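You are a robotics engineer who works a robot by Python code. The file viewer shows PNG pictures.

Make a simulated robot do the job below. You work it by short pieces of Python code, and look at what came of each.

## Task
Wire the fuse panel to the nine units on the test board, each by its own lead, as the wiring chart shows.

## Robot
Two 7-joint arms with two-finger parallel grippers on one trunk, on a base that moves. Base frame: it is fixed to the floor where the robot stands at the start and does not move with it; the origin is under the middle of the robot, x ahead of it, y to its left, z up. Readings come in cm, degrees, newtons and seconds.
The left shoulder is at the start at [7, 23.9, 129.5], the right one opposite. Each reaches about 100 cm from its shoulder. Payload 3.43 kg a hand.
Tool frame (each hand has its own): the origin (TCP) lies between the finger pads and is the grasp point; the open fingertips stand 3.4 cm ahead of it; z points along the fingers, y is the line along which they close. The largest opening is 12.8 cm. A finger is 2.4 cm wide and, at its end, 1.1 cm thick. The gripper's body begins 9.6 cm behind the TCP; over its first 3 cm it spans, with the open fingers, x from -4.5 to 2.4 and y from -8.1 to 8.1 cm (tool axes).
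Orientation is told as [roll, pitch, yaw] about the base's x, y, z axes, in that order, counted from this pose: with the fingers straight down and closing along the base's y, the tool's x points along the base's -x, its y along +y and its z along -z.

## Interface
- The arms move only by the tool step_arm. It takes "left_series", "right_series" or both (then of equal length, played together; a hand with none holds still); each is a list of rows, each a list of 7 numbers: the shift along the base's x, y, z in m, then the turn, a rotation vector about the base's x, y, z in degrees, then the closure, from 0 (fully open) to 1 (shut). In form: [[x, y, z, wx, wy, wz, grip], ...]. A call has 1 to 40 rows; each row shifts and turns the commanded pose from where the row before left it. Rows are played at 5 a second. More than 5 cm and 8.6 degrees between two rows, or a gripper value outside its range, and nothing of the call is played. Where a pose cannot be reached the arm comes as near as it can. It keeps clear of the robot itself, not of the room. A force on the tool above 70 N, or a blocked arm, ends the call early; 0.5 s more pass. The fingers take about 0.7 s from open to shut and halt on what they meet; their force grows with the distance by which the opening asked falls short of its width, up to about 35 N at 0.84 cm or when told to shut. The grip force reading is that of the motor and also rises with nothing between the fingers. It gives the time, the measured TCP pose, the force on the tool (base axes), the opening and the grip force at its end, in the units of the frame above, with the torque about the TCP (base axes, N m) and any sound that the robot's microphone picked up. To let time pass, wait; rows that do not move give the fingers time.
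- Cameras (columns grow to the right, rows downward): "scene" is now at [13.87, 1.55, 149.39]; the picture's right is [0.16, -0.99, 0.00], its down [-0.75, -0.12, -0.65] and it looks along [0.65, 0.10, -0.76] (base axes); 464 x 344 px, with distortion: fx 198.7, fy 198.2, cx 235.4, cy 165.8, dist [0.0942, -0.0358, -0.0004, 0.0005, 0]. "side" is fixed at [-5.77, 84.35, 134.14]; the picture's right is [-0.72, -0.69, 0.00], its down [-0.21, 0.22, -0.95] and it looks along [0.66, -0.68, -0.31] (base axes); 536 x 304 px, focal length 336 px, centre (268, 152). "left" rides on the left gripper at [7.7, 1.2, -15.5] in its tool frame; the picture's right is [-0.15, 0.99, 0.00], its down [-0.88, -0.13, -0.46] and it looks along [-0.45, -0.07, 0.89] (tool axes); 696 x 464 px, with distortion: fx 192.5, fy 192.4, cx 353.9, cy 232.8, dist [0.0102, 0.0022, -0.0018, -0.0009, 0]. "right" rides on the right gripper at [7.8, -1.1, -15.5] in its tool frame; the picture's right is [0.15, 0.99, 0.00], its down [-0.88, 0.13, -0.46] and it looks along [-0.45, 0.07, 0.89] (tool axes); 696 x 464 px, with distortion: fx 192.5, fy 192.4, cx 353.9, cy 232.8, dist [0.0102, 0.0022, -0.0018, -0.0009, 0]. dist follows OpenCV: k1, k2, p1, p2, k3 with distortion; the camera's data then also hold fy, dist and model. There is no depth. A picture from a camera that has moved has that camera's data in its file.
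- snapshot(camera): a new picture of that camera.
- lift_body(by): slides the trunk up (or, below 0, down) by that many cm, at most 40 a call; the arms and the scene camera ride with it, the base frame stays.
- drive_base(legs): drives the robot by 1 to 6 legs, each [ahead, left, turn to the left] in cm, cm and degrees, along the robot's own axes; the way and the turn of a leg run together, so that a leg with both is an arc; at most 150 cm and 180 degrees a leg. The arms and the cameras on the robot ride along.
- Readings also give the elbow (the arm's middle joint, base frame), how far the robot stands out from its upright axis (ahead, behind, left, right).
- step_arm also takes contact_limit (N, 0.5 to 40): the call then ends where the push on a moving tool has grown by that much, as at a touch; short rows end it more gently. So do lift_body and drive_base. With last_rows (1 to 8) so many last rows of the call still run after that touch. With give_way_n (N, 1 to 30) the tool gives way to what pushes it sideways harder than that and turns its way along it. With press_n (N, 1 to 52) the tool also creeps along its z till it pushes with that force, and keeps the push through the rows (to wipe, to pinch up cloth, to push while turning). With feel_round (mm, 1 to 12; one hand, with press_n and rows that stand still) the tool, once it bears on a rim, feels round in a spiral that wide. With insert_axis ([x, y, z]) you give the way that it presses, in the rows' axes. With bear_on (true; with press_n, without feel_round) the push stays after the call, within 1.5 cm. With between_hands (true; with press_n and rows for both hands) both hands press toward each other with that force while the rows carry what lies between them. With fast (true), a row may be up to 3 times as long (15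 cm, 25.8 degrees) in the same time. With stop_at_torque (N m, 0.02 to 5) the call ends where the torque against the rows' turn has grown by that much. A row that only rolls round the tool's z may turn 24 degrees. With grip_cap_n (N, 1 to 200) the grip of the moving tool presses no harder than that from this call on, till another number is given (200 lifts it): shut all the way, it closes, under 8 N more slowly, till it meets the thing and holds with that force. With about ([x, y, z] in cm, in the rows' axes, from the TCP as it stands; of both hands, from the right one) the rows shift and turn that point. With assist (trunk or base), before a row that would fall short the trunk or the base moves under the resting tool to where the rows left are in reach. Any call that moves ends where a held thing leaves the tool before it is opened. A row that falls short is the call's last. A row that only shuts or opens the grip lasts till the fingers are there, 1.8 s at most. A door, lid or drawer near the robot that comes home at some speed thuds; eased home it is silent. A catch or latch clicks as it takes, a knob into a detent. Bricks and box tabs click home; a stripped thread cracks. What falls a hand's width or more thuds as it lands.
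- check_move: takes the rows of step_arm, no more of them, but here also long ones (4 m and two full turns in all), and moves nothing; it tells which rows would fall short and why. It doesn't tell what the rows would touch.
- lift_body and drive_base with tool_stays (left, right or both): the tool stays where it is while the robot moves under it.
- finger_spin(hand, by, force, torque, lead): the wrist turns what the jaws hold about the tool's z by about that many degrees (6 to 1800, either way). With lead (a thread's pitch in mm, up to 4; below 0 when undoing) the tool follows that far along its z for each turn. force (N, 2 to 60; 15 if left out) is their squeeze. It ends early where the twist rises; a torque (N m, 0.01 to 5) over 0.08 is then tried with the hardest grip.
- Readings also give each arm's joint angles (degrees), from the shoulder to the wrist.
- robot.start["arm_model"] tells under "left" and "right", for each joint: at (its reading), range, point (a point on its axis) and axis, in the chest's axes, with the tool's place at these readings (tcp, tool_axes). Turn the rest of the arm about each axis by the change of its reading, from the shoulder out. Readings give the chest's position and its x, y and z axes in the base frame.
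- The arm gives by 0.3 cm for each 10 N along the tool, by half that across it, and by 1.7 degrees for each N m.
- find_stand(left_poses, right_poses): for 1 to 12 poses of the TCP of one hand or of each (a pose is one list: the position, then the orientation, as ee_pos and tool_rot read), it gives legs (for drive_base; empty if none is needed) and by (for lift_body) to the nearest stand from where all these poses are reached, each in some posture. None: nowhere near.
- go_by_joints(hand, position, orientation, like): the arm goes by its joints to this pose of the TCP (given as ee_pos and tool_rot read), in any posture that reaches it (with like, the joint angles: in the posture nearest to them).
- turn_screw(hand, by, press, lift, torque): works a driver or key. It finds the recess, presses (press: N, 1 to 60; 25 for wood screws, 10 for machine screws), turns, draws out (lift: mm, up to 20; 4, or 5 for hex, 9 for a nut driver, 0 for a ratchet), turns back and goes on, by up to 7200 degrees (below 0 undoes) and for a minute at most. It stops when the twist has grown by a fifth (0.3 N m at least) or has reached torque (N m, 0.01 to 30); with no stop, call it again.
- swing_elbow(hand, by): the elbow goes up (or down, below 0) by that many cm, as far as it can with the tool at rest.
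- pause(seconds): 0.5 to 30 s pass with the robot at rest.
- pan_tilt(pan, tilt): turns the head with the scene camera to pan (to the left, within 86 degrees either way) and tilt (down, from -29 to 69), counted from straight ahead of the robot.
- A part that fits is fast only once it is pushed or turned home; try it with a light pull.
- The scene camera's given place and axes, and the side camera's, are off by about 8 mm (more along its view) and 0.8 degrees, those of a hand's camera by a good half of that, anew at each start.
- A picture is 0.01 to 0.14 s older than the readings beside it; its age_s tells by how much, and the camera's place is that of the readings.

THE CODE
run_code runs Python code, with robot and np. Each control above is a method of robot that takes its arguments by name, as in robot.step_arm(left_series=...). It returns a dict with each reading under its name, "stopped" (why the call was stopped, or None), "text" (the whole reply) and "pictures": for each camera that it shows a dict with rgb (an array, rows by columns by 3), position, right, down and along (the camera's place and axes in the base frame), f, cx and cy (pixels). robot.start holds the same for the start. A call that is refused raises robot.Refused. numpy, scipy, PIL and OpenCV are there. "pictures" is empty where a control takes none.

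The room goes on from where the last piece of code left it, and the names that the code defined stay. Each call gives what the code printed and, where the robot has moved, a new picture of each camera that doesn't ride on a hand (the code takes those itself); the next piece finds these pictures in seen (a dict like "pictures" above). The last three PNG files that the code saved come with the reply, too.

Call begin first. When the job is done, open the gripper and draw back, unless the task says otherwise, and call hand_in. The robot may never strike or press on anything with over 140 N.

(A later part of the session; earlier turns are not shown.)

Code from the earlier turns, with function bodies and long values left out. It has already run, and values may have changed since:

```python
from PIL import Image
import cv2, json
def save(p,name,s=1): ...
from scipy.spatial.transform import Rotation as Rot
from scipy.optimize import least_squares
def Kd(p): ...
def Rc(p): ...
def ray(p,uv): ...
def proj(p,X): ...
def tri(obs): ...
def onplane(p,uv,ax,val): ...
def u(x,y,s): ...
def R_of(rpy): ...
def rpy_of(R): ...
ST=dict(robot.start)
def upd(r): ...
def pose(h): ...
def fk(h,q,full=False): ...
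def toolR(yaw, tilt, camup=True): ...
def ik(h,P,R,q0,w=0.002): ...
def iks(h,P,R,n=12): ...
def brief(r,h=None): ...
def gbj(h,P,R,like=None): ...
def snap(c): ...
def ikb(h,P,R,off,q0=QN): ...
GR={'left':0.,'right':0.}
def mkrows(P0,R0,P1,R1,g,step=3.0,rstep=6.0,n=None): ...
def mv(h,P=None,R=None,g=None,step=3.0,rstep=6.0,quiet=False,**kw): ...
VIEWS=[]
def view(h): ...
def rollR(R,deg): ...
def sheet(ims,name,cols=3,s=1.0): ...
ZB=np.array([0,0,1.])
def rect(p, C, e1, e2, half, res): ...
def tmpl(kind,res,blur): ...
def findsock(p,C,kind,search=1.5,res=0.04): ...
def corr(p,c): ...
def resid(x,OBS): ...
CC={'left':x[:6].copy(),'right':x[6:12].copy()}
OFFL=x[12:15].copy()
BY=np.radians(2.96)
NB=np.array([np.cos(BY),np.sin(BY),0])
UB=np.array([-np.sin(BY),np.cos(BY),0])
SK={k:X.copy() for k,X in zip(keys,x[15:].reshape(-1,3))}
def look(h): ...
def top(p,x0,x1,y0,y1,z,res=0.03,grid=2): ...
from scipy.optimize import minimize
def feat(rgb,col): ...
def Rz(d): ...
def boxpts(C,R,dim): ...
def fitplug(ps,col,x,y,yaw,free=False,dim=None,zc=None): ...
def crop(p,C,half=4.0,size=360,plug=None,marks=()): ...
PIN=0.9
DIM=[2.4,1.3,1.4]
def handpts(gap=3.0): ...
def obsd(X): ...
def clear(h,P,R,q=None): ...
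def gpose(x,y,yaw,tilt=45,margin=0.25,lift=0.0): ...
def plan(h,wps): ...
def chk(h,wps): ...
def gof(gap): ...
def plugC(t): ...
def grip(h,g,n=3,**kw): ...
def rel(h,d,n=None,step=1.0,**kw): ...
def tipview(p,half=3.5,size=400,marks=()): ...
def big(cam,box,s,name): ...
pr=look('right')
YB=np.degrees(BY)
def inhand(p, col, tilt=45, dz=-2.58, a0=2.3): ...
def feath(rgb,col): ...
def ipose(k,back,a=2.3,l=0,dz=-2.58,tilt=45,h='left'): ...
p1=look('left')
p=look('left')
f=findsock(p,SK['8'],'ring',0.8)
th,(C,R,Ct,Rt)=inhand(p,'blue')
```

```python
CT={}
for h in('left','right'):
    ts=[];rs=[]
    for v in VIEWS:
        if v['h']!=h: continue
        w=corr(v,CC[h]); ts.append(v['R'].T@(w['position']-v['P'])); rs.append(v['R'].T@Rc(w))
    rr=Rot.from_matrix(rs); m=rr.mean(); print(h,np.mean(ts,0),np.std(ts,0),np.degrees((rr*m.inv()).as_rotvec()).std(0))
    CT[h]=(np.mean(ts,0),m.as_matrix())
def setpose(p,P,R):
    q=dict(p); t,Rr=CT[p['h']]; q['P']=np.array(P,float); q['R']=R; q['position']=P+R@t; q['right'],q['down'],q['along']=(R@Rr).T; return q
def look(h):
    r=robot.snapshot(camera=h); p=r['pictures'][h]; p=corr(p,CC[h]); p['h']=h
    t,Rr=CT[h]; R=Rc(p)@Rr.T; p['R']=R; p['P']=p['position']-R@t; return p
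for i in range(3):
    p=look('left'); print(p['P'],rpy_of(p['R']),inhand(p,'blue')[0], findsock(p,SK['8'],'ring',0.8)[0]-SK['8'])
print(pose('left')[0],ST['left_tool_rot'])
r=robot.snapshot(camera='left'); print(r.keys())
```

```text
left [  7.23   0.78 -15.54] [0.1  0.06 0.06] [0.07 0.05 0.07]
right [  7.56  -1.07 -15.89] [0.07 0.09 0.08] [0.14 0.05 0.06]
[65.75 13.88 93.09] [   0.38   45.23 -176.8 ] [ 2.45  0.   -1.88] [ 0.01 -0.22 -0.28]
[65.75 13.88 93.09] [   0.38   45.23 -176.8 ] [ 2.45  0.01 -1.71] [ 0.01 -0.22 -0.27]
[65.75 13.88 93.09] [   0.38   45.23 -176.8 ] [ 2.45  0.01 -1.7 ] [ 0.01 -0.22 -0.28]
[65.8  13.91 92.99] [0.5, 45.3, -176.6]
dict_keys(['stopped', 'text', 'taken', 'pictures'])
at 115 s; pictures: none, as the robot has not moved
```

```python
def locate(p,skip=(),verbose=False):
    o=[]
    for k in SK:
        if k in skip or np.linalg.norm(SK[k]-p['position'])>38: continue
        f=findsock(p,SK[k],'ring' if k.isdigit() else 'dot',0.7)
        if f and f[2]>0.9: o.append((k,f[1]))
    if not o: print('no sockets seen'); return p
    X=np.array([SK[k] for k,_ in o]); uv=np.array([w for _,w in o])
    def mk(t): return setpose(p,p['P']+t[:3],Rot.from_rotvec(np.radians(t[3:])).as_matrix()@p['R'])
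    s=least_squares(lambda t:np.r_[(np.atleast_2d(proj(mk(t),X))-uv).ravel()/0.3,t[:3]/0.15,t[3:]/0.25],np.zeros(6),loss='soft_l1',f_scale=2,diff_step=None)
    if verbose: print('locate',[k for k,_ in o],s.x,'rms px',round(float(np.sqrt((s.fun[:-6]**2).mean())*.3),2))
    return mk(s.x)
def nuz(d): return np.array([d@NB,d@UB,d[2]])
def tipof(p,hold,tilt=45):
    Rg=toolR(0,tilt); return p['P']+p['R']@Rg.T@np.array([hold[0]+DIM[0]/2+PIN,hold[1],hold[2]])
HOLD=[2.45,-0.03,-2.58]
def align(h,k,back,skip=(),n=3,tilt=45):
    for i in range(n):
        p=locate(look(h),skip,i==0); e=nuz(tipof(p,HOLD,tilt)-SK[k]); 
        w=np.degrees(Rot.from_matrix(toolR(YB,tilt)@p['R'].T).as_rotvec()); print('tip',e,'rot',w)
        d=-(e[0]+back)*NB-e[1]*UB-e[2]*ZB
        if np.abs(e[1:]).max()<0.06 and abs(e[0]+back)<0.2: break
        if i<n-1: upd(robot.step_arm(**{h+'_series':[[*map(float,d/100),0,0,0,GR[h]],[0,0,0,0,0,0,GR[h]]]}))
    return p,e
p,e=align('left','7',0.4)
r=rel('left',NB*1.6,step=0.08,contact_limit=6); brief(r,'left'); print(r['text'][:80],r['text'][-200:])
p2=locate(look('left'),['7'],True); print(nuz(tipof(p2,HOLD)-SK['7']))
sheet([crop(q,SK['7']-NB*1.5,3,450,marks=[SK['7'],tipof(q,HOLD)]) for q in(p,p2)],'a.png',2)
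```

```text
locate ['1', '2', '3', '4', '5', '6', '7', '8', '9', 'steplight', 'stepmotor', 'doorsw'] [ 0.07  0.16  0.07 -0.03 -0.17  0.11] rms px 0.11
tip [-0.83 -0.13  0.03] rot [ 0.28  0.41 -0.07]
tip [-0.46 -0.1  -0.08] rot [ 0.32  0.42 -0.06]
tip [-0.36 -0.04 -0.01] rot [ 0.31  0.46 -0.06]
left pos [66.92, 14.09, 93.06] rot [0.5, 45.3, -176.7] F [-0.9, 0.2, 0.0] gap 1.29 gf 35.0 q [  82.   20. -112.  103.   29.  -74.  -74.] elb [44.58, 43.96, 123.43]
STOPPED stopped in row 13 (left hand): the force on the tool changed by as much as was asked; the commanded pose now lies on the row's line, as far along as the tool got
clock: 119.3
left_ee_pos: [66.92, 14.09, 93.06]
left_tool_rot: [0.5, 45.3, -176. 014, 1.0]]
head pan, tilt: [9.1, 49.0]
stopped in row 13 (left hand): the force on the tool changed by as much as was asked; the commanded pose now lies on the row's line, as far along as the tool got
locate ['1', '2', '3', '4', '5', '6', '8', '9', 'steplight', 'stepmotor', 'doorsw'] [ 0.06  0.12  0.12 -0.01 -0.17  0.02] rms px 0.13
[ 0.28 -0.01  0.1 ]
at 119 s; pictures: scene, side, a.png
```

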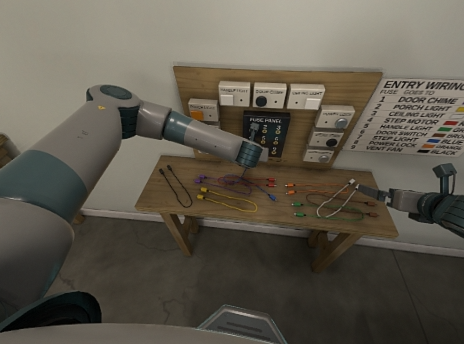

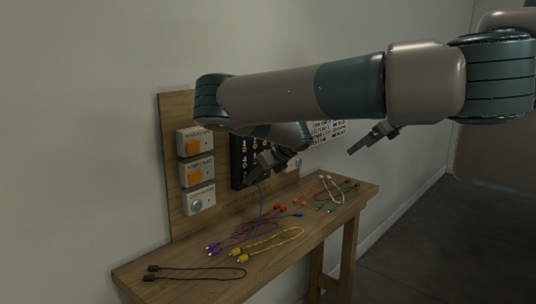

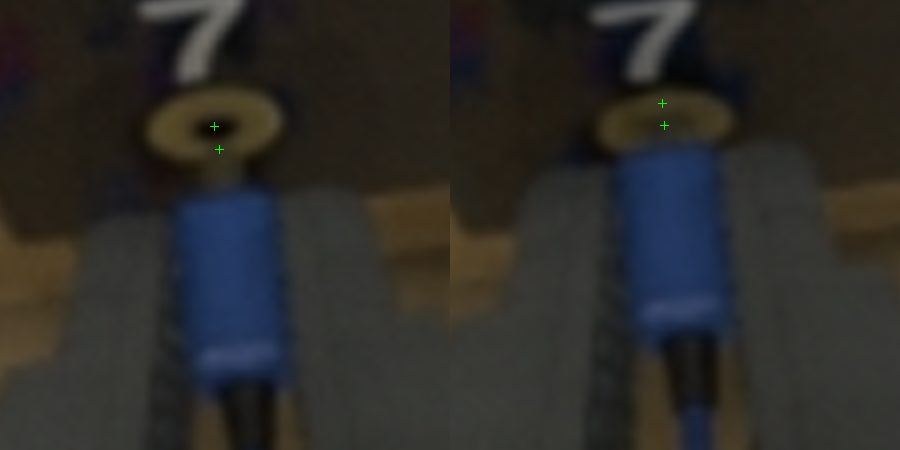

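```python
def push(h,k,nmax=14,step=0.1,fmax=22,skip=(),tilt=45):
    for i in range(nmax):
        r=upd(robot.step_arm(**{h+'_series':[[*map(float,NB*step/100),0,0,0,GR[h]]]+[[0,0,0,0,0,0,GR[h]]]*2}))
        F=nuz(np.array(r[h+'_contact_force'])); p=locate(look(h),[k,*skip]); e=nuz(tipof(p,HOLD,tilt)-SK[k])
        snd=[l for l in r['text'].split('\n') if 'sound' in l or 'click' in l or 'heard' in l]
        print(i,'tip',e,'F',F,snd,r['stopped'] or '')
        if -F[0]>fmax or np.abs(F[1:]).max()>12 or r['stopped']: break
    return p
p=push('left','7',8,0.12,18)
print(inhand(p,'blue')[0]); print(ST['text'])
sheet([crop(p,SK['7']-NB*1.5,3,450,marks=[SK['7'],tipof(p,HOLD)])],'a.png',1)
```

```text
0 tip [ 0.28 -0.01  0.1 ] F [-2.64 -0.76 -0.3 ] [] 
1 tip [ 0.28 -0.01  0.1 ] F [-5.88  0.6   0.4 ] [] 
2 tip [ 0.32 -0.01  0.1 ] F [-7.94  1.41  1.7 ] [] 
3 tip [ 0.34 -0.01  0.1 ] F [-8.66  1.05  0.6 ] [] 
4 tip [ 0.42 -0.01  0.1 ] F [-11.15   1.28   2.7 ] [] 
5 tip [ 0.46 -0.02  0.1 ] F [-12.58   0.75   3.9 ] [] 
6 tip [ 0.78 -0.02  0.08] F [-9.41  0.09  2.4 ] ['heard: snap'] 
7 tip [ 0.84 -0.02  0.08] F [-9.98  0.72  0.7 ] [] 
[ 2.42  0.01 -1.5 ]
clock: 124.9
left_ee_pos: [67.44, 14.16, 93.19]
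left_tool_rot: [0.2, 44.9, -176.9]
left_contact_force: [-10.0, 0.2, 0.7]
left_mean force: [-9.53, -0.27, 1.35]
left_ft_torque: [0.02, 0.2, 0.0]
left_finger_gap: 1.29
left_finger_force: 34.8
left_joint angles: [82.5, 20.1, -112.0, 101.3, 29.8, -72.8, -74.8]
left_elbow: [44.66, 43.55, 123.58]
right_ee_pos: [51.9, -30.02, 97.89]
right_tool_rot: [-0.1, 45.4, -180.0]
right_contact_force: [0.1, -0.4, 0.6]
right_mean force: [-0.17, -0.1, -0.22]
right_ft_torque: [0.02, 0.04, -0.01]
right_finger_gap: 12.82
right_finger_force: 0.1
right_joint angles: [25.3, 71.0, -44.7, 133.1, 25.4, -64.7, -116.1]
right_elbow: [13.03, -55.49, 116.29]
left joints allow a turn about the tool's z of: [130.0, -280.0]
trunk travel left (down, up): [-78.1, 15.9]
robot x, y, heading: [-2.77, 7.99, -0.0]
stands out: [73.8, 29.9, 43.1, 72.0]
chest position: [-2.61, 8.01, 130.06]
chest axes: [[1.0, -0.0004, -0.0022], [0.0004, 1.0, 0.0014], [0.0022, -0.0014, 1.0]]
head pan, tilt: [9.1, 49.0]
at 125 s; pictures: scene, side, a.png
```

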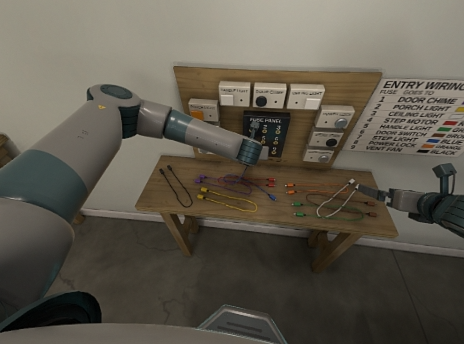

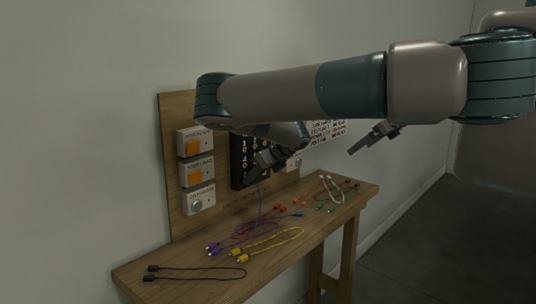

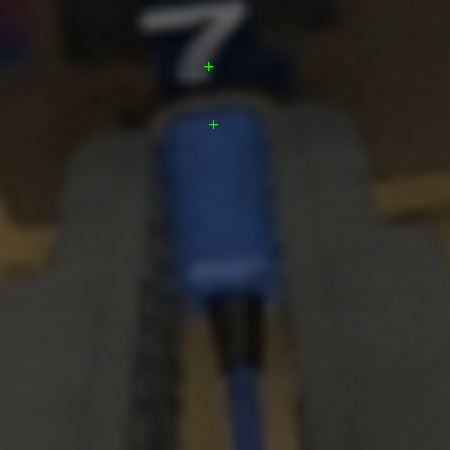

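```python
p=push('left','7',4,0.12,15)
def relax(h,target=0.0,n=5):
    for i in range(n):
        r=grip(h,GR[h],3); F=nuz(np.array(r.get(h+'_mean force',r[h+'_contact_force'])))
        e=F-[target,0,0]
        if abs(e[0])<1.0 and np.abs(e[1:]).max()<1.5: break
        d=np.clip(e*[0.03,0.015,0.02],-0.5,0.5); rel(h,d[0]*NB+d[1]*UB+d[2]*ZB,n=1)
    return F
print(relax('left',3.0)); p=locate(look('left'),['7']); print(nuz(tipof(p,HOLD)-SK['7']))
print(relax('left',0)); 
brief(grip('left',gof(2.4),3),'left'); p1=locate(look('left'),['7'])
rel('left',-NB*3+ZB*3); p2=locate(look('left'),['7'])
sheet([crop(q,SK['7']-NB*1.5,4,450,(SK['7']-NB*1.2,Rz(YB))) for q in(p,p1,p2)],'a.png',3)
```

```text
0 tip [ 0.84 -0.02  0.08] F [-11.71   0.1    1.6 ] [] 
1 tip [ 0.84 -0.02  0.08] F [-12.88   0.67   1.3 ] [] 
2 tip [ 0.84 -0.02  0.08] F [-14.57   1.05   1.9 ] [] 
3 tip [ 0.84 -0.02  0.09] F [-20.06   1.34   3.7 ] [] 
[ 2.83 -0.67 -0.29]
[ 0.84 -0.02  0.09]
[0.71 0.03 0.5 ]
left pos [67.41, 14.14, 93.14] rot [0.2, 45.4, -176.9] F [-0.1, -0.2, -0.4] gap 2.34 gf 0.0 q [  82.   20. -112.  102.   29.  -74.  -74.] elb [44.81, 43.92, 123.32]
at 138 s; pictures: scene, side, a.png
```

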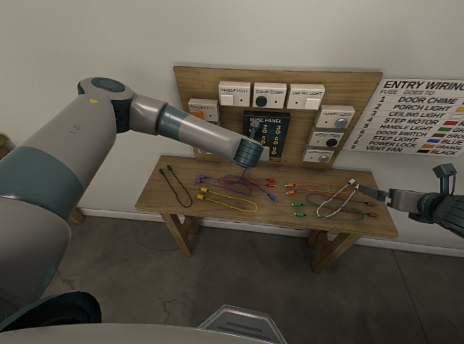

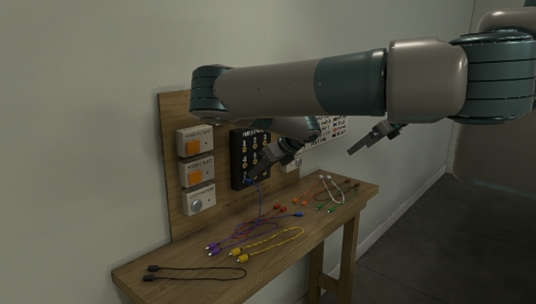

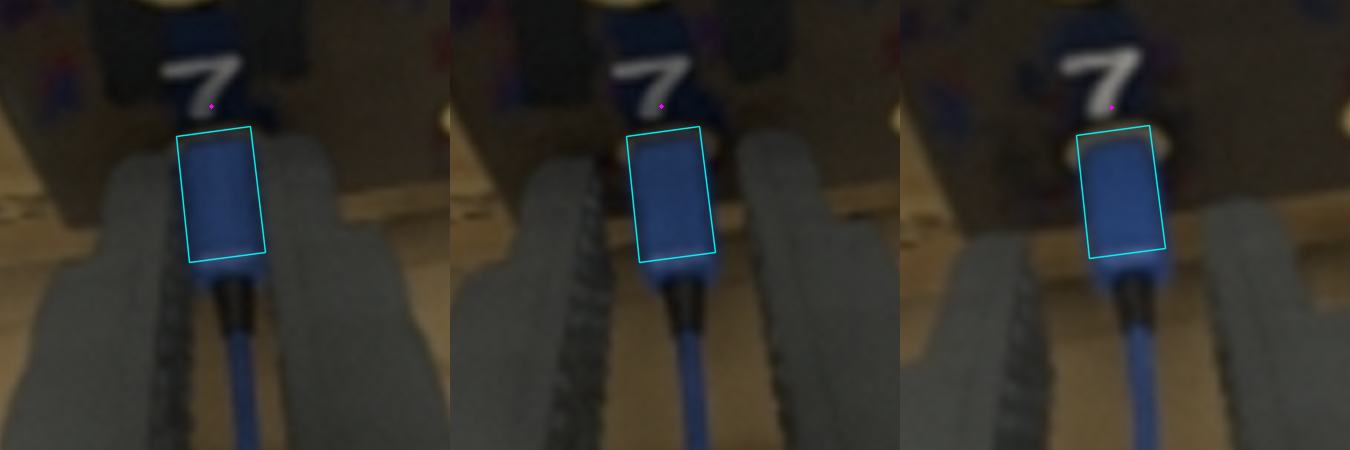

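```python
DONE=['7']
mv('left',[56,14,98],toolR(0,45),quiet=True)
mv('left',[49,12,88],toolR(0,27),g=gof(6),quiet=True); p=look('left')
Image.fromarray(top(p,48,78,-10,42,78.3,0.036)).save('a.png')
big('side',(130,130,390,290),4,'b.png');
```

```text
at 142 s; pictures: scene, side, a.png, b.png
```

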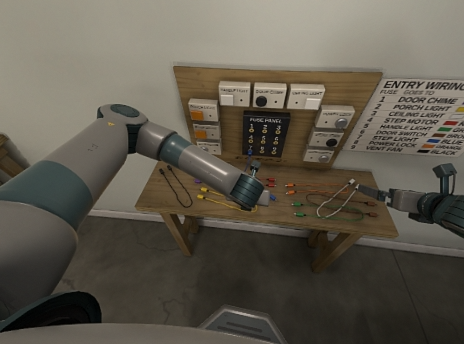

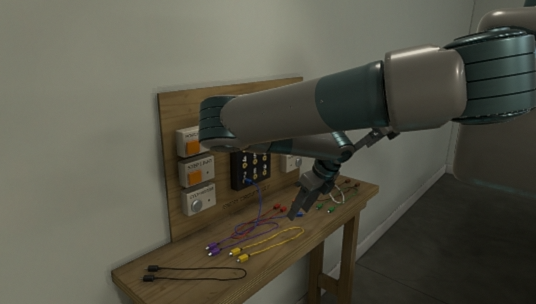

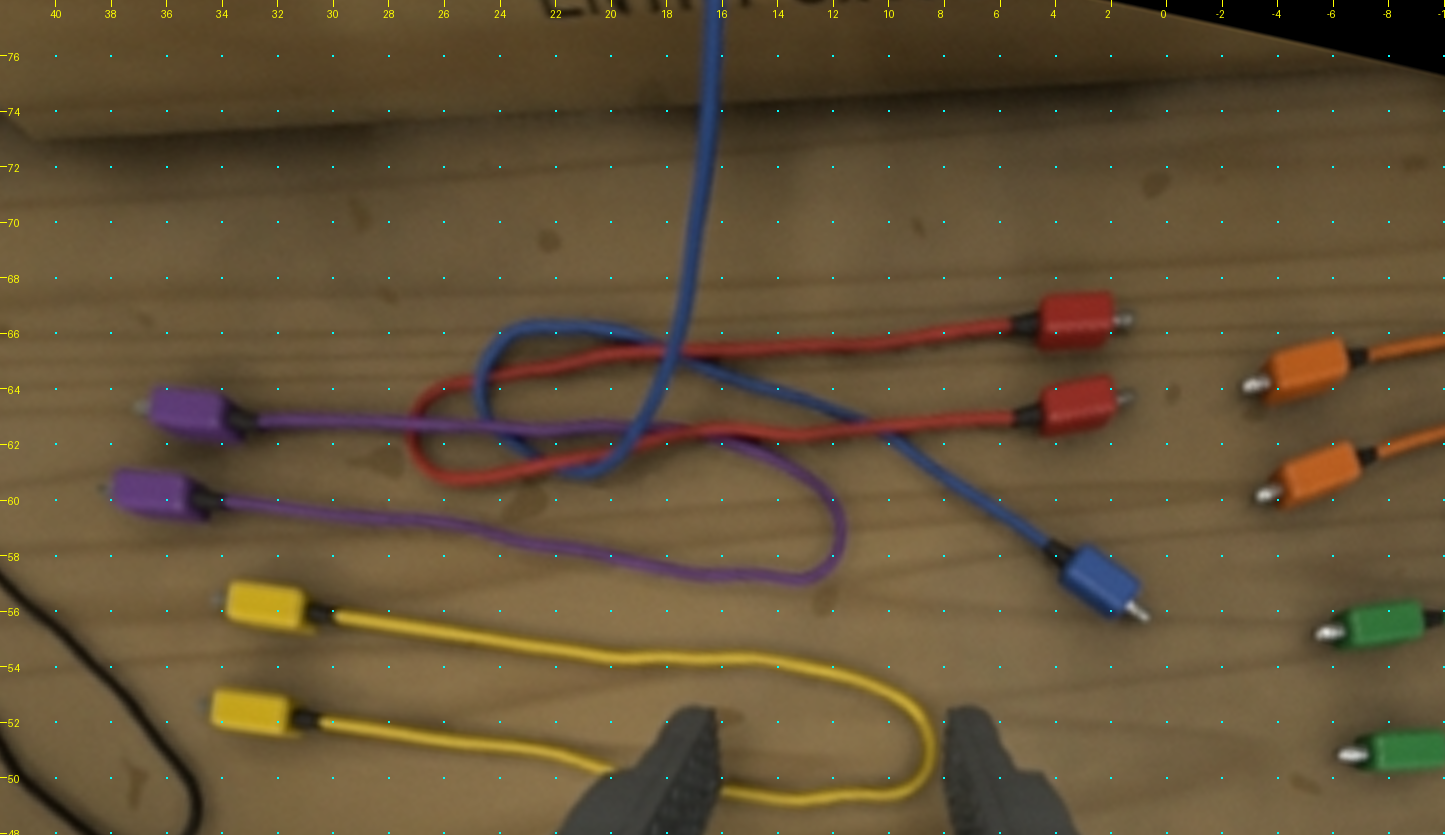

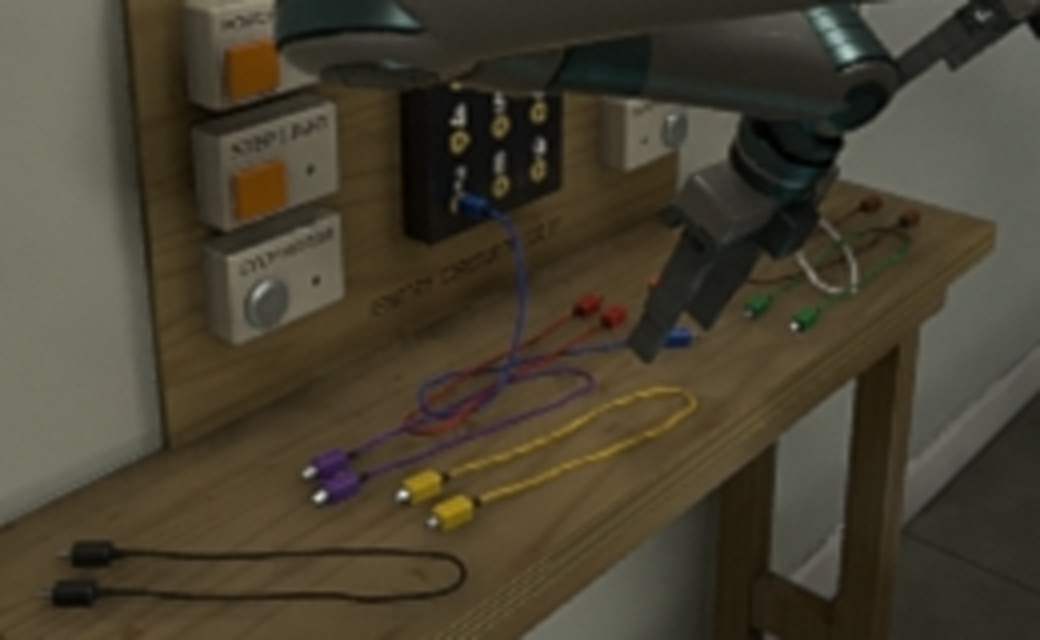

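```python
ZG={'left':81.35,'right':81.35}
def show(p,t,half=4,size=400): return crop(p,plugC(t),half,size,(plugC(t),Rz(t[2])))
def hover(h,col,t,yaw,gap=2.6,lift=4,via=(),tilt=45):
    for w in via: mv(h,*w,g=gof(gap),quiet=True)
    mv(h,*gpose(t[0],t[1],yaw,tilt,lift=lift),g=gof(gap),quiet=True)
    print(clear(h,*pose(h),ST[h+'_joint angles']),np.round(ST[h+'_joint angles']))
    p=look(h); t2=fitplug([p],col,*t); print('plug',t2)
    return p,t2
def down(h,col,t,yaw,tilt=45,margin=0.25,side=0.0):
    L=Rz(yaw)[:,1]*side
    G,RG=gpose(t[0],t[1],yaw,tilt,margin); mv(h,G+L+[0,0,1.7],RG,step=1.5,quiet=True)
    p=look(h); t2=fitplug([p],col,*t)
    if np.hypot(*(t2-t)[:2])<0.6: t=t2
    else: print('refit off',t2)
    G,RG=gpose(t[0],t[1],yaw,tilt,margin)
    d=G+L-p['P']; d[2]=0; rel(h,d,n=1)
    for i in range(3):
        r=rel(h,[0,0,G[2]-0.5-pose(h)[0][2]],step=0.12,contact_limit=3); z=r[h+'_ee_pos'][2]
        print('touch',round(z-G[2],2),r[h+'_contact_force'],bool(r['stopped']))
        if z-G[2]<0.3 or r[h+'_contact_force'][2]>1.2: break
    rel(h,[0,0,0.08],n=1)
    return t
def close(h,col,tilt=45):
    r=grip(h,1.0,4); p=look(h); th,(C,R,_,_)=inhand(p,col,tilt)
    print('gap',r[h+'_finger_gap'],'gf',r[h+'_finger_force'],'F',r[h+'_contact_force'],'z',r[h+'_ee_pos'][2],'inhand',th)
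    return th,crop(p,C,3.5,400,(C,R))
t=fitplug([p],'red',63.1,3.6,-85); print(t)
plan('left',[gpose(t[0],t[1],-60,lift=4),gpose(t[0],t[1],-60)])
p,t=hover('left','red',t,-60,2.7,via=[([54,8,88],toolR(-40,40))])
sheet([p['rgb'],show(p,t,5,464)],'a.png',2)
```

```text
[ 63.15   3.4  -77.77]
   [62.   5.4 85.3] [  84.   20. -127.   92.   22.  -14. -110.] err 0.0 {'fing': 6.7, 'body': 5.2, 'tab': 10.9, 'arm': 9.8}
   [62.   5.4 81.3] [  78.   20. -126.   87.   19.  -12. -111.] err 0.0 {'fing': 7.0, 'body': 5.2, 'tab': 6.9, 'arm': 9.8}
{'fing': 6.7, 'body': 5.1, 'tab': 10.9, 'arm': 9.9} [  84.   20. -127.   92.   22.  -14. -110.]
plug [ 63.14   3.39 -79.72]
at 145 s; pictures: scene, side, a.png
```

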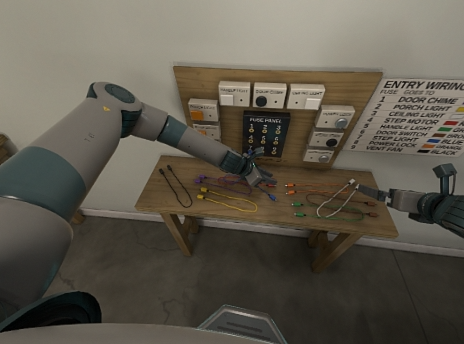

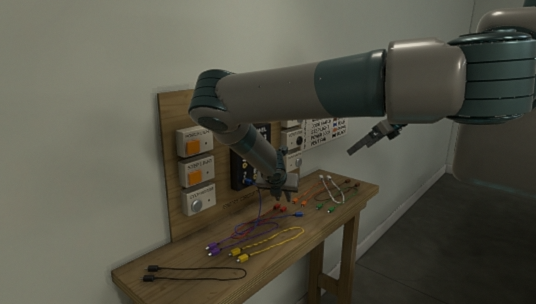

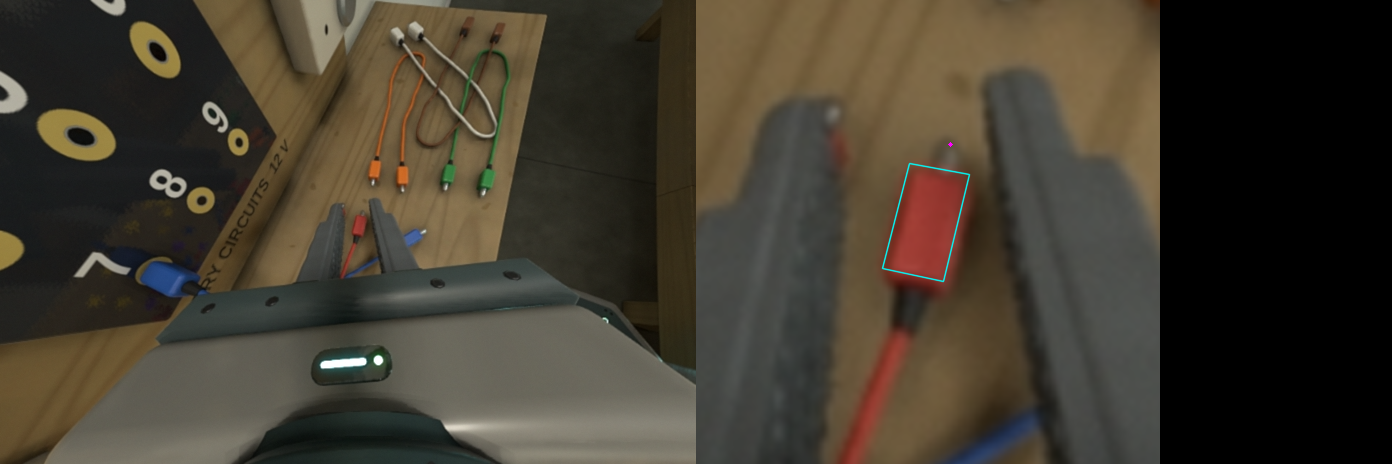

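```python
t=down('left','red',t,-57,side=-0.1)
p=look('left'); th,im=close('left','red')
sheet([show(p,t),im,p['rgb'][:400,:400]],'a.png',3)
```

```text
touch 0.01 [0.6, 0.2, 1.6] True
gap 1.3 gf 34.6 F [0.8, -0.2, 1.1] z 81.25 inhand [2.41 0.   0.62]
at 152 s; pictures: scene, side, a.png
```

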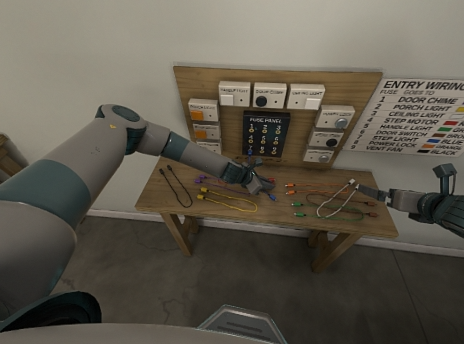

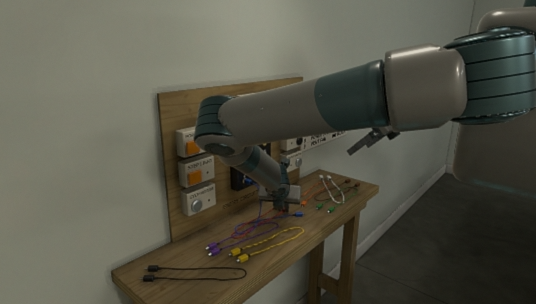

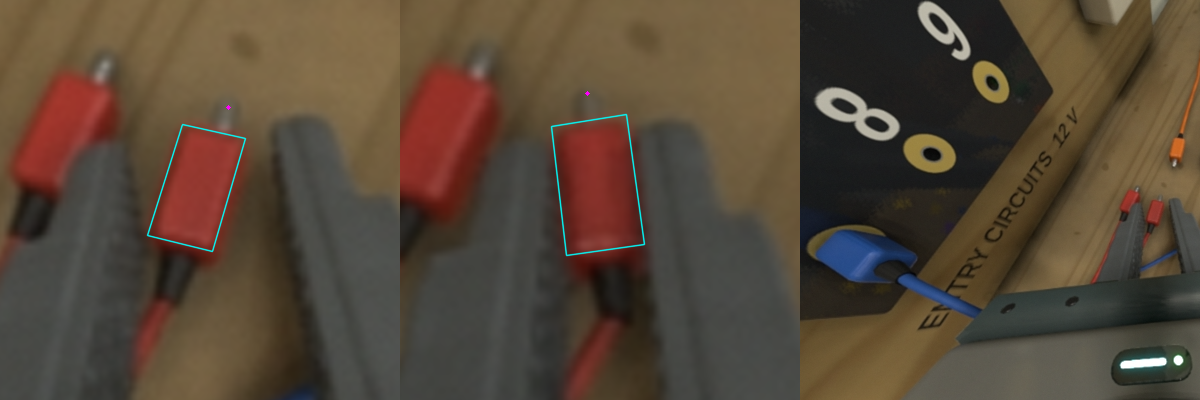

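```python
def route(h,wps,step=2.0,rstep=5):
    for P,R in wps:
        r=mv(h,P,R,step=step,rstep=rstep,quiet=True)
        if r['stopped']: return False
    return True
def preins(h,k,col,back=3.0,tilt=45):
    global HOLD
    mv(h,*ipose(k,back+PIN,HOLD[0],HOLD[1],HOLD[2],tilt,h),step=1.5,quiet=True)
    p=look(h); th,(C,R,_,_)=inhand(p,col,tilt); print('inhand',th,'gap',ST[h+'_finger_gap'],'F',ST[h+'_contact_force'],np.round(ST[h+'_joint angles']))
    return p,th,crop(p,C+NB*1.5,5,400,(C,R),marks=[SK[k]])
rel('left',[0,0,1.5]); HOLD=[th[0],th[1],-2.62]
route('left',[([55,6,85],toolR(-45,45)),([52,14,88],toolR(3,45)),([54,28,91],toolR(3,45))])
p,th,im=preins('left','stepmotor','red')
sheet([p['rgb'],im],'a.png',2); big('side',(130,130,390,290),3,'b.png');
```

```text
inhand [ 2.41 -0.01  0.77] gap 1.29 F [0.5, 0.5, 0.6] [  72.   43. -102.  115.   19.  -72.  -86.]
at 161 s; pictures: scene, side, a.png, b.png
```

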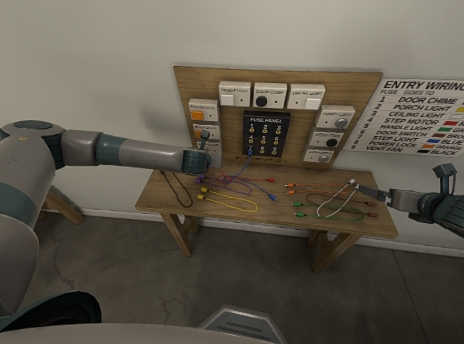

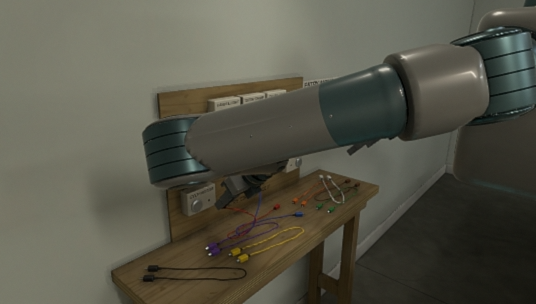

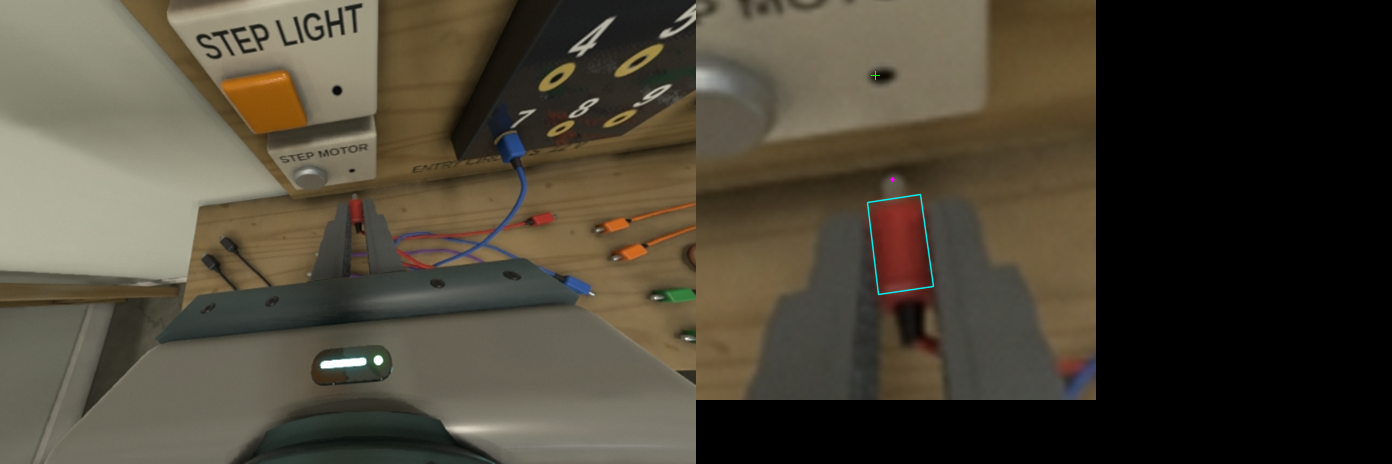

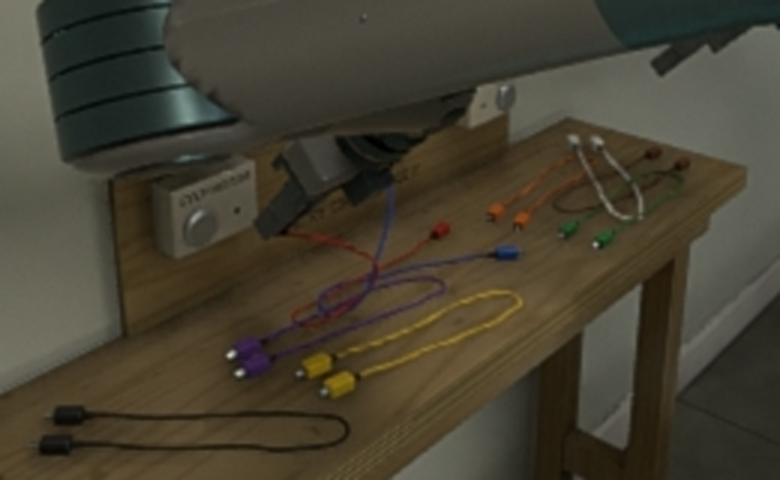

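```python
def heard(r): return [l for l in r['text'].split('\n') if 'heard' in l]
def insert(h,k,col,tilt=45):
    p,e=align(h,k,0.35,skip=DONE,n=4,tilt=tilt); im0=crop(p,SK[k]-NB*1.5,3,330,marks=[SK[k]])
    r=rel(h,NB*1.5,step=0.08,contact_limit=5)
    p=locate(look(h),DONE+[k]); e=nuz(tipof(p,HOLD,tilt)-SK[k]); print('touch tip',e,nuz(np.array(r[h+'_contact_force'])),heard(r))
    ims=[im0,crop(p,SK[k]-NB*1.5,3,330,marks=[SK[k]])]
    if e[0]<0.14:
        print('ON THE RIM?'); return False,ims
    snapd=bool(heard(r))
    for i in range(14):
        r=upd(robot.step_arm(**{h+'_series':[[*map(float,NB*0.15/100),0,0,0,GR[h]]]+[[0,0,0,0,0,0,GR[h]]]*2}))
        F=nuz(np.array(r.get(h+'_mean force',r[h+'_contact_force']))); hd=heard(r); snapd|=bool(hd)
        if hd: print(i,'F',F,hd)
        if (snapd and -F[0]>15.5 and not hd) or -F[0]>21 or np.abs(F[1:]).max()>10 or r['stopped']: break
    p=locate(look(h),DONE+[k]); e=nuz(tipof(p,HOLD,tilt)-SK[k]); print('end tip',e,'F',F,'snap',snapd,'inhand',inhand(p,col,tilt)[0])
    ims.append(crop(p,SK[k]-NB*1.5,3,330,(SK[k]-NB*1.2,Rz(YB))))
    if not snapd: relax(h,-3); return False,ims
    F=relax(h,3.0); p=locate(look(h),DONE+[k]); e2=nuz(tipof(p,HOLD,tilt)-SK[k]); print('pull',F,'tip',e2)
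    relax(h,-0.5)
    return e2[0]>e[0]-0.08,ims
def release(h,k,gap=2.3,back=(3,3)):
    r=grip(h,gof(gap),3); rel(h,-NB*1.2+ZB*1.2); p=locate(look(h),DONE+[k])
    if k not in DONE: DONE.append(k)
    im=crop(p,SK[k]-NB*1.5,3.5,330,(SK[k]-NB*1.2,Rz(YB)))
    rel(h,-NB*(back[0]-1.2)+ZB*(back[1]-1.2)); return im
HOLD=[th[0],th[1],-2.62]
ok,ims=insert('left','stepmotor','red'); print(ok)
if ok: ims.append(release('left','stepmotor'))
sheet(ims,'a.png',4)
```

```text
locate ['4', '5', '8', '9', 'steplight', 'stepmotor'] [-0.04  0.15  0.08  0.02 -0.11  0.02] rms px 0.1
tip [-3.03 -0.01 -0.07] rot [-0.02  0.12 -0.31]
tip [-0.35  0.04  0.06] rot [-0.01  0.09 -0.34]
tip [-0.32 -0.02  0.03] rot [-0.06  0.08 -0.33]
touch tip [ 0.02 -0.04  0.11] [-0.06  0.8   1.6 ] []
ON THE RIM?
False
at 165 s; pictures: scene, side, a.png
```

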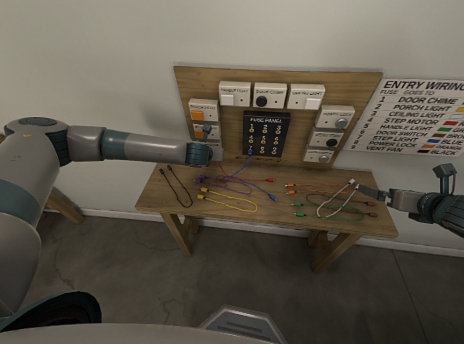

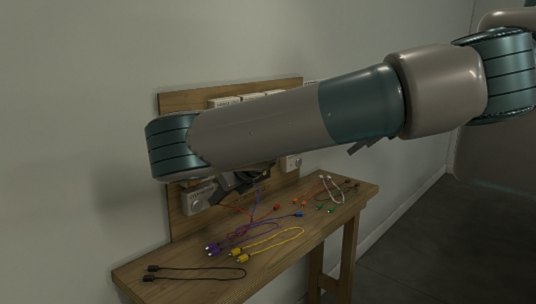

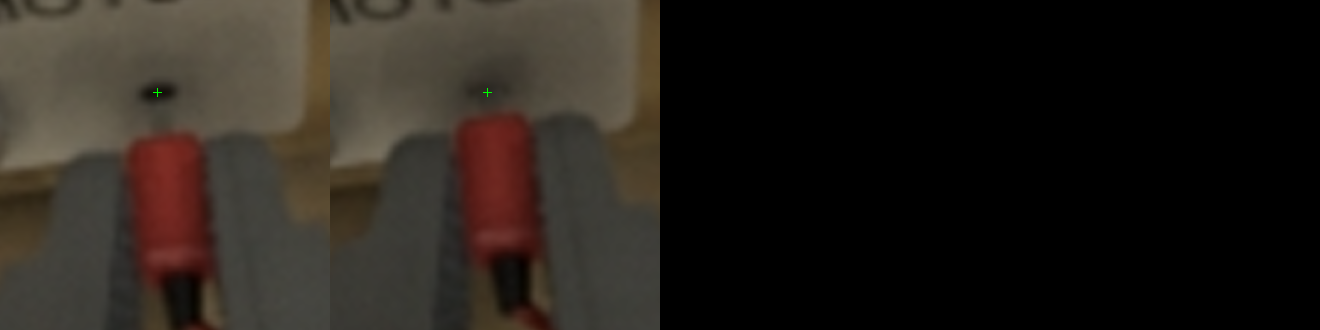

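```python
rel('left',ZB*0.1,n=1)
r=rel('left',NB*1.0,step=0.08,contact_limit=5)
p=locate(look('left'),DONE+['stepmotor']); print(nuz(tipof(p,HOLD)-SK['stepmotor']),nuz(np.array(r['left_contact_force'])),heard(r))
```

```text
[ 0.17 -0.03  0.12] [0.6  0.07 2.3 ] []
at 167 s; pictures: scene, side
```

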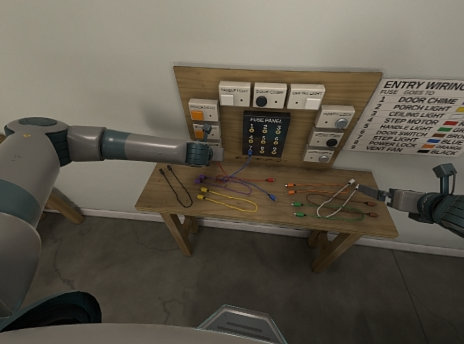

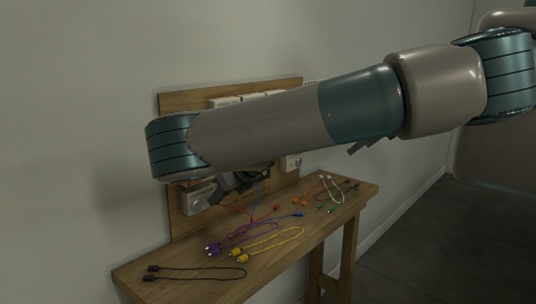

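```python
def seat(h,k,col,tilt=45,verbose=False):
    snapd=False; F=nuz(np.array(ST[h+'_contact_force']))
    for i in range(18):
        lat=np.clip(F[1:]*0.015,-0.06,0.06)*(np.abs(F[1:])>0.8)
        d=NB*0.15+UB*lat[0]+ZB*lat[1]
        r=upd(robot.step_arm(**{h+'_series':[[*map(float,d/100),0,0,0,GR[h]]]+[[0,0,0,0,0,0,GR[h]]]*3}))
        F=nuz(np.array(r.get(h+'_mean force',r[h+'_contact_force']))); hd=heard(r); snapd|=bool(hd)
        if hd or verbose or i==4:
            e=nuz(tipof(locate(look(h),DONE+[k]),HOLD,tilt)-SK[k]); print(i,'F',F,'tip',e,hd)
            if e[0]<0.1 and -F[0]>6: print('ON THE RIM'); break
        if (snapd and -F[0]>15.0 and not hd) or -F[0]>21 or np.abs(F[1:]).max()>10 or r['stopped']: break
    p=locate(look(h),DONE+[k]); e=nuz(tipof(p,HOLD,tilt)-SK[k]); print('end tip',e,'F',F,'snap',snapd,'inhand',inhand(p,col,tilt)[0])
    ims=[crop(p,SK[k]-NB*1.5,3,330,(SK[k]-NB*1.2,Rz(YB)))]
    if not snapd: relax(h,-2); return False,ims
    F=relax(h,3.0); p=locate(look(h),DONE+[k]); e2=nuz(tipof(p,HOLD,tilt)-SK[k]); print('pull',F,'tip',e2)
    relax(h,-0.5)
    return e2[0]>e[0]-0.08,ims
def insert(h,k,col,tilt=45):
    p,e=align(h,k,0.3,skip=DONE,n=4,tilt=tilt); ims=[crop(p,SK[k]-NB*1.5,3,330,marks=[SK[k]])]
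    r=rel(h,NB*1.2,step=0.08,contact_limit=5)
    p=locate(look(h),DONE+[k]); e=nuz(tipof(p,HOLD,tilt)-SK[k]); print('touch tip',e,nuz(np.array(r[h+'_contact_force'])),heard(r))
    if e[0]<-0.12: print('EARLY TOUCH'); return False,ims+[crop(p,SK[k]-NB*1.5,3,330,marks=[SK[k]])]
    ok,i2=seat(h,k,col,tilt); return ok,ims+i2
ok,ims=seat('left','stepmotor','red',verbose=True); print(ok)
if ok: ims.append(release('left','stepmotor'))
sheet(ims,'a.png',4)
```

```text
0 F [-2.03  1.19  0.81] tip [ 0.16 -0.03  0.13] []
1 F [-6.04  1.64  0.39] tip [ 0.2  -0.03  0.12] []
2 F [-7.96  1.94  1.03] tip [ 0.26 -0.04  0.11] []
3 F [-9.53  0.89  1.53] tip [ 0.3  -0.03  0.12] []
4 F [-11.69   0.38   1.71] tip [ 0.36 -0.03  0.12] []
5 F [-8.76  1.11  1.11] tip [ 0.69 -0.03  0.11] ['heard: snap']
6 F [-8.91  0.   -0.41] tip [ 0.75 -0.02  0.11] []
7 F [-11.68   0.63  -0.16] tip [ 0.76 -0.02  0.13] []
8 F [-14.45   0.29   0.59] tip [ 0.74 -0.01  0.13] []
9 F [-18.15   1.52   1.2 ] tip [ 0.74 -0.02  0.12] []
end tip [ 0.74 -0.02  0.12] F [-18.15   1.52   1.2 ] snap True inhand [2.39 0.   0.87]
pull [ 1.98 -1.26 -1.39] tip [ 0.75 -0.01  0.12]
True
at 189 s; pictures: scene, side, a.png
```

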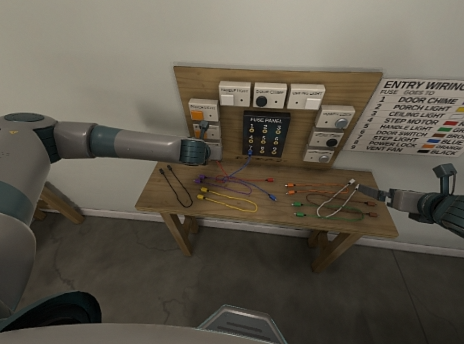

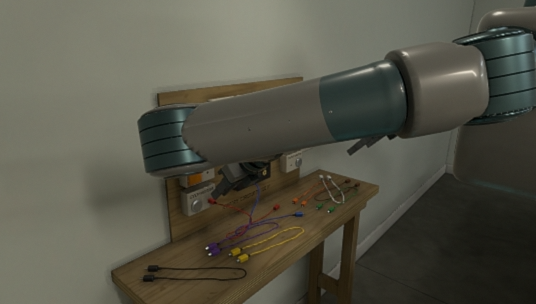

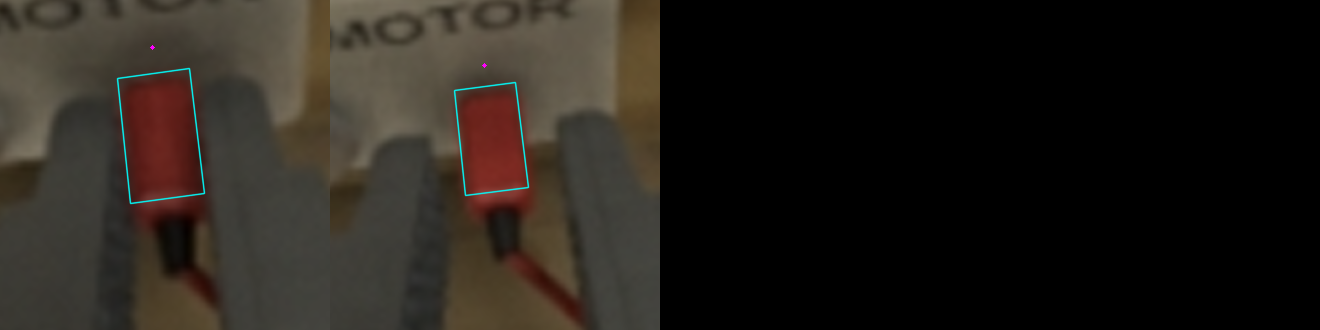

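```python
DZ={'left':-2.70,'right':-2.66}
route('left',[([54,28,95],toolR(3,45)),([50,6,88],toolR(-10,30))],step=3)
grip('left',gof(5)); p=look('left')
Image.fromarray(top(p,48,78,-12,40,78.3,0.04)).save('a.png')
big('side',(130,130,390,290),3,'b.png');
```

```text
at 194 s; pictures: scene, side, a.png, b.png
```

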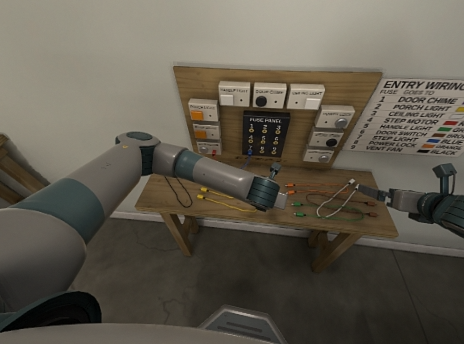

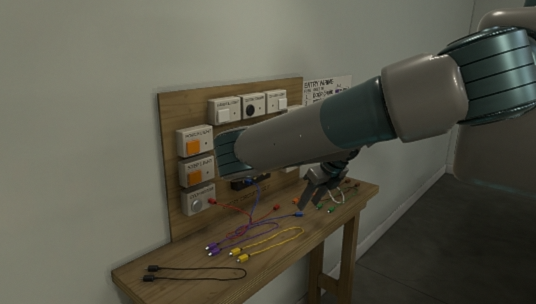

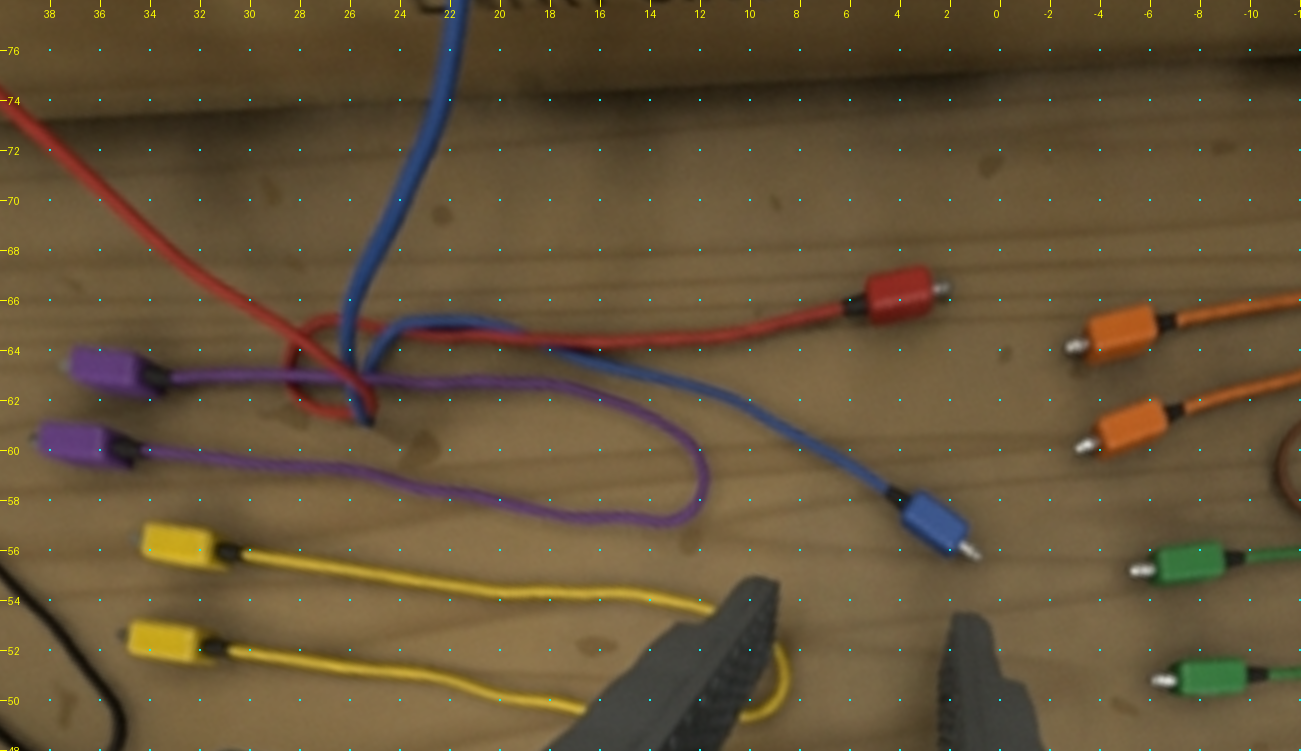

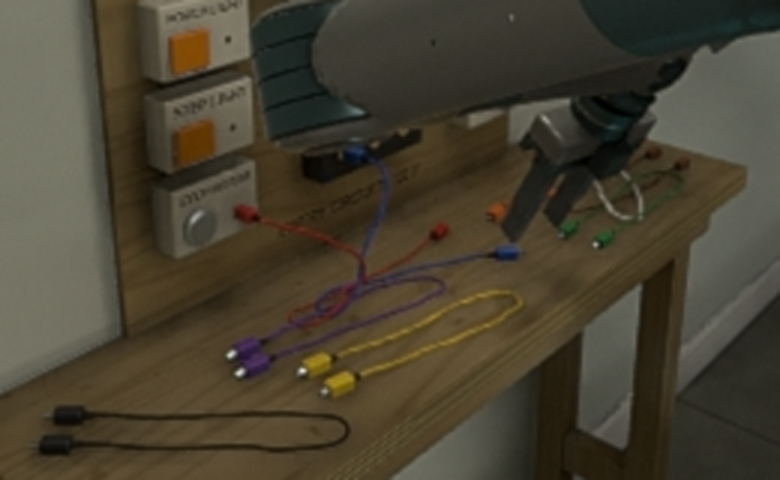

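```python
t=fitplug([p],'red',66.2,4,-80); print(t)
p,t=hover('left','red',t,-46,3.0,via=[([57,6,86],toolR(-40,45))])
t=down('left','red',t,-46)
p=look('left'); th,im=close('left','red')
sheet([show(p,t),im,p['rgb'][:400,:400]],'a.png',3)
```

```text
[ 65.88   4.11 -78.19]
{'fing': 4.7, 'body': 5.0, 'tab': 10.9, 'arm': 11.8} [  75.   23. -112.   93.   27.  -31. -116.]
plug [ 65.86   4.07 -77.72]
touch 0.09 [0.1, -0.2, 1.3] True
gap 1.29 gf 35.6 F [-0.3, 1.3, 0.7] z 81.29 inhand [ 2.1  -0.    0.72]
at 205 s; pictures: scene, side, a.png
```

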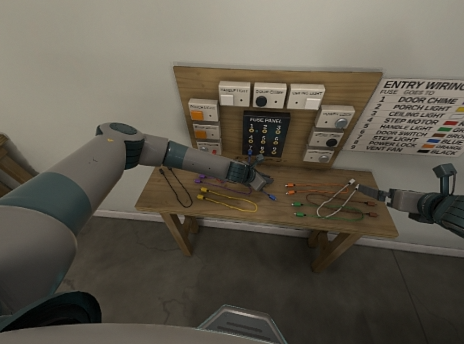

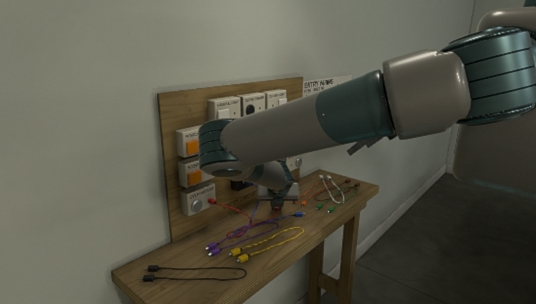

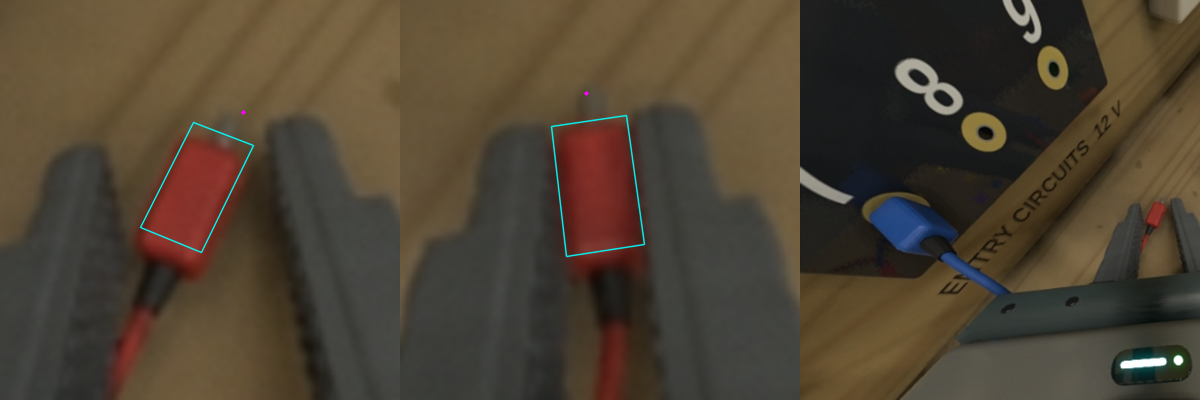

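```python
def regrip(h,col,th,want=2.45,tilt=45):
    A=pose(h)[1][:,2].copy(); A[2]=0; A/=np.linalg.norm(A)
    grip(h,gof(1.85),3); rel(h,-A*(want-th[0]),n=2); return close(h,col,tilt)
th,im=regrip('left','red',th)
sheet([im],'a.png',1)
```

```text
gap 1.3 gf 35.1 F [0.3, 0.2, 0.1] z 81.29 inhand [ 2.61 -0.    0.47]
at 212 s; pictures: scene, side, a.png
```

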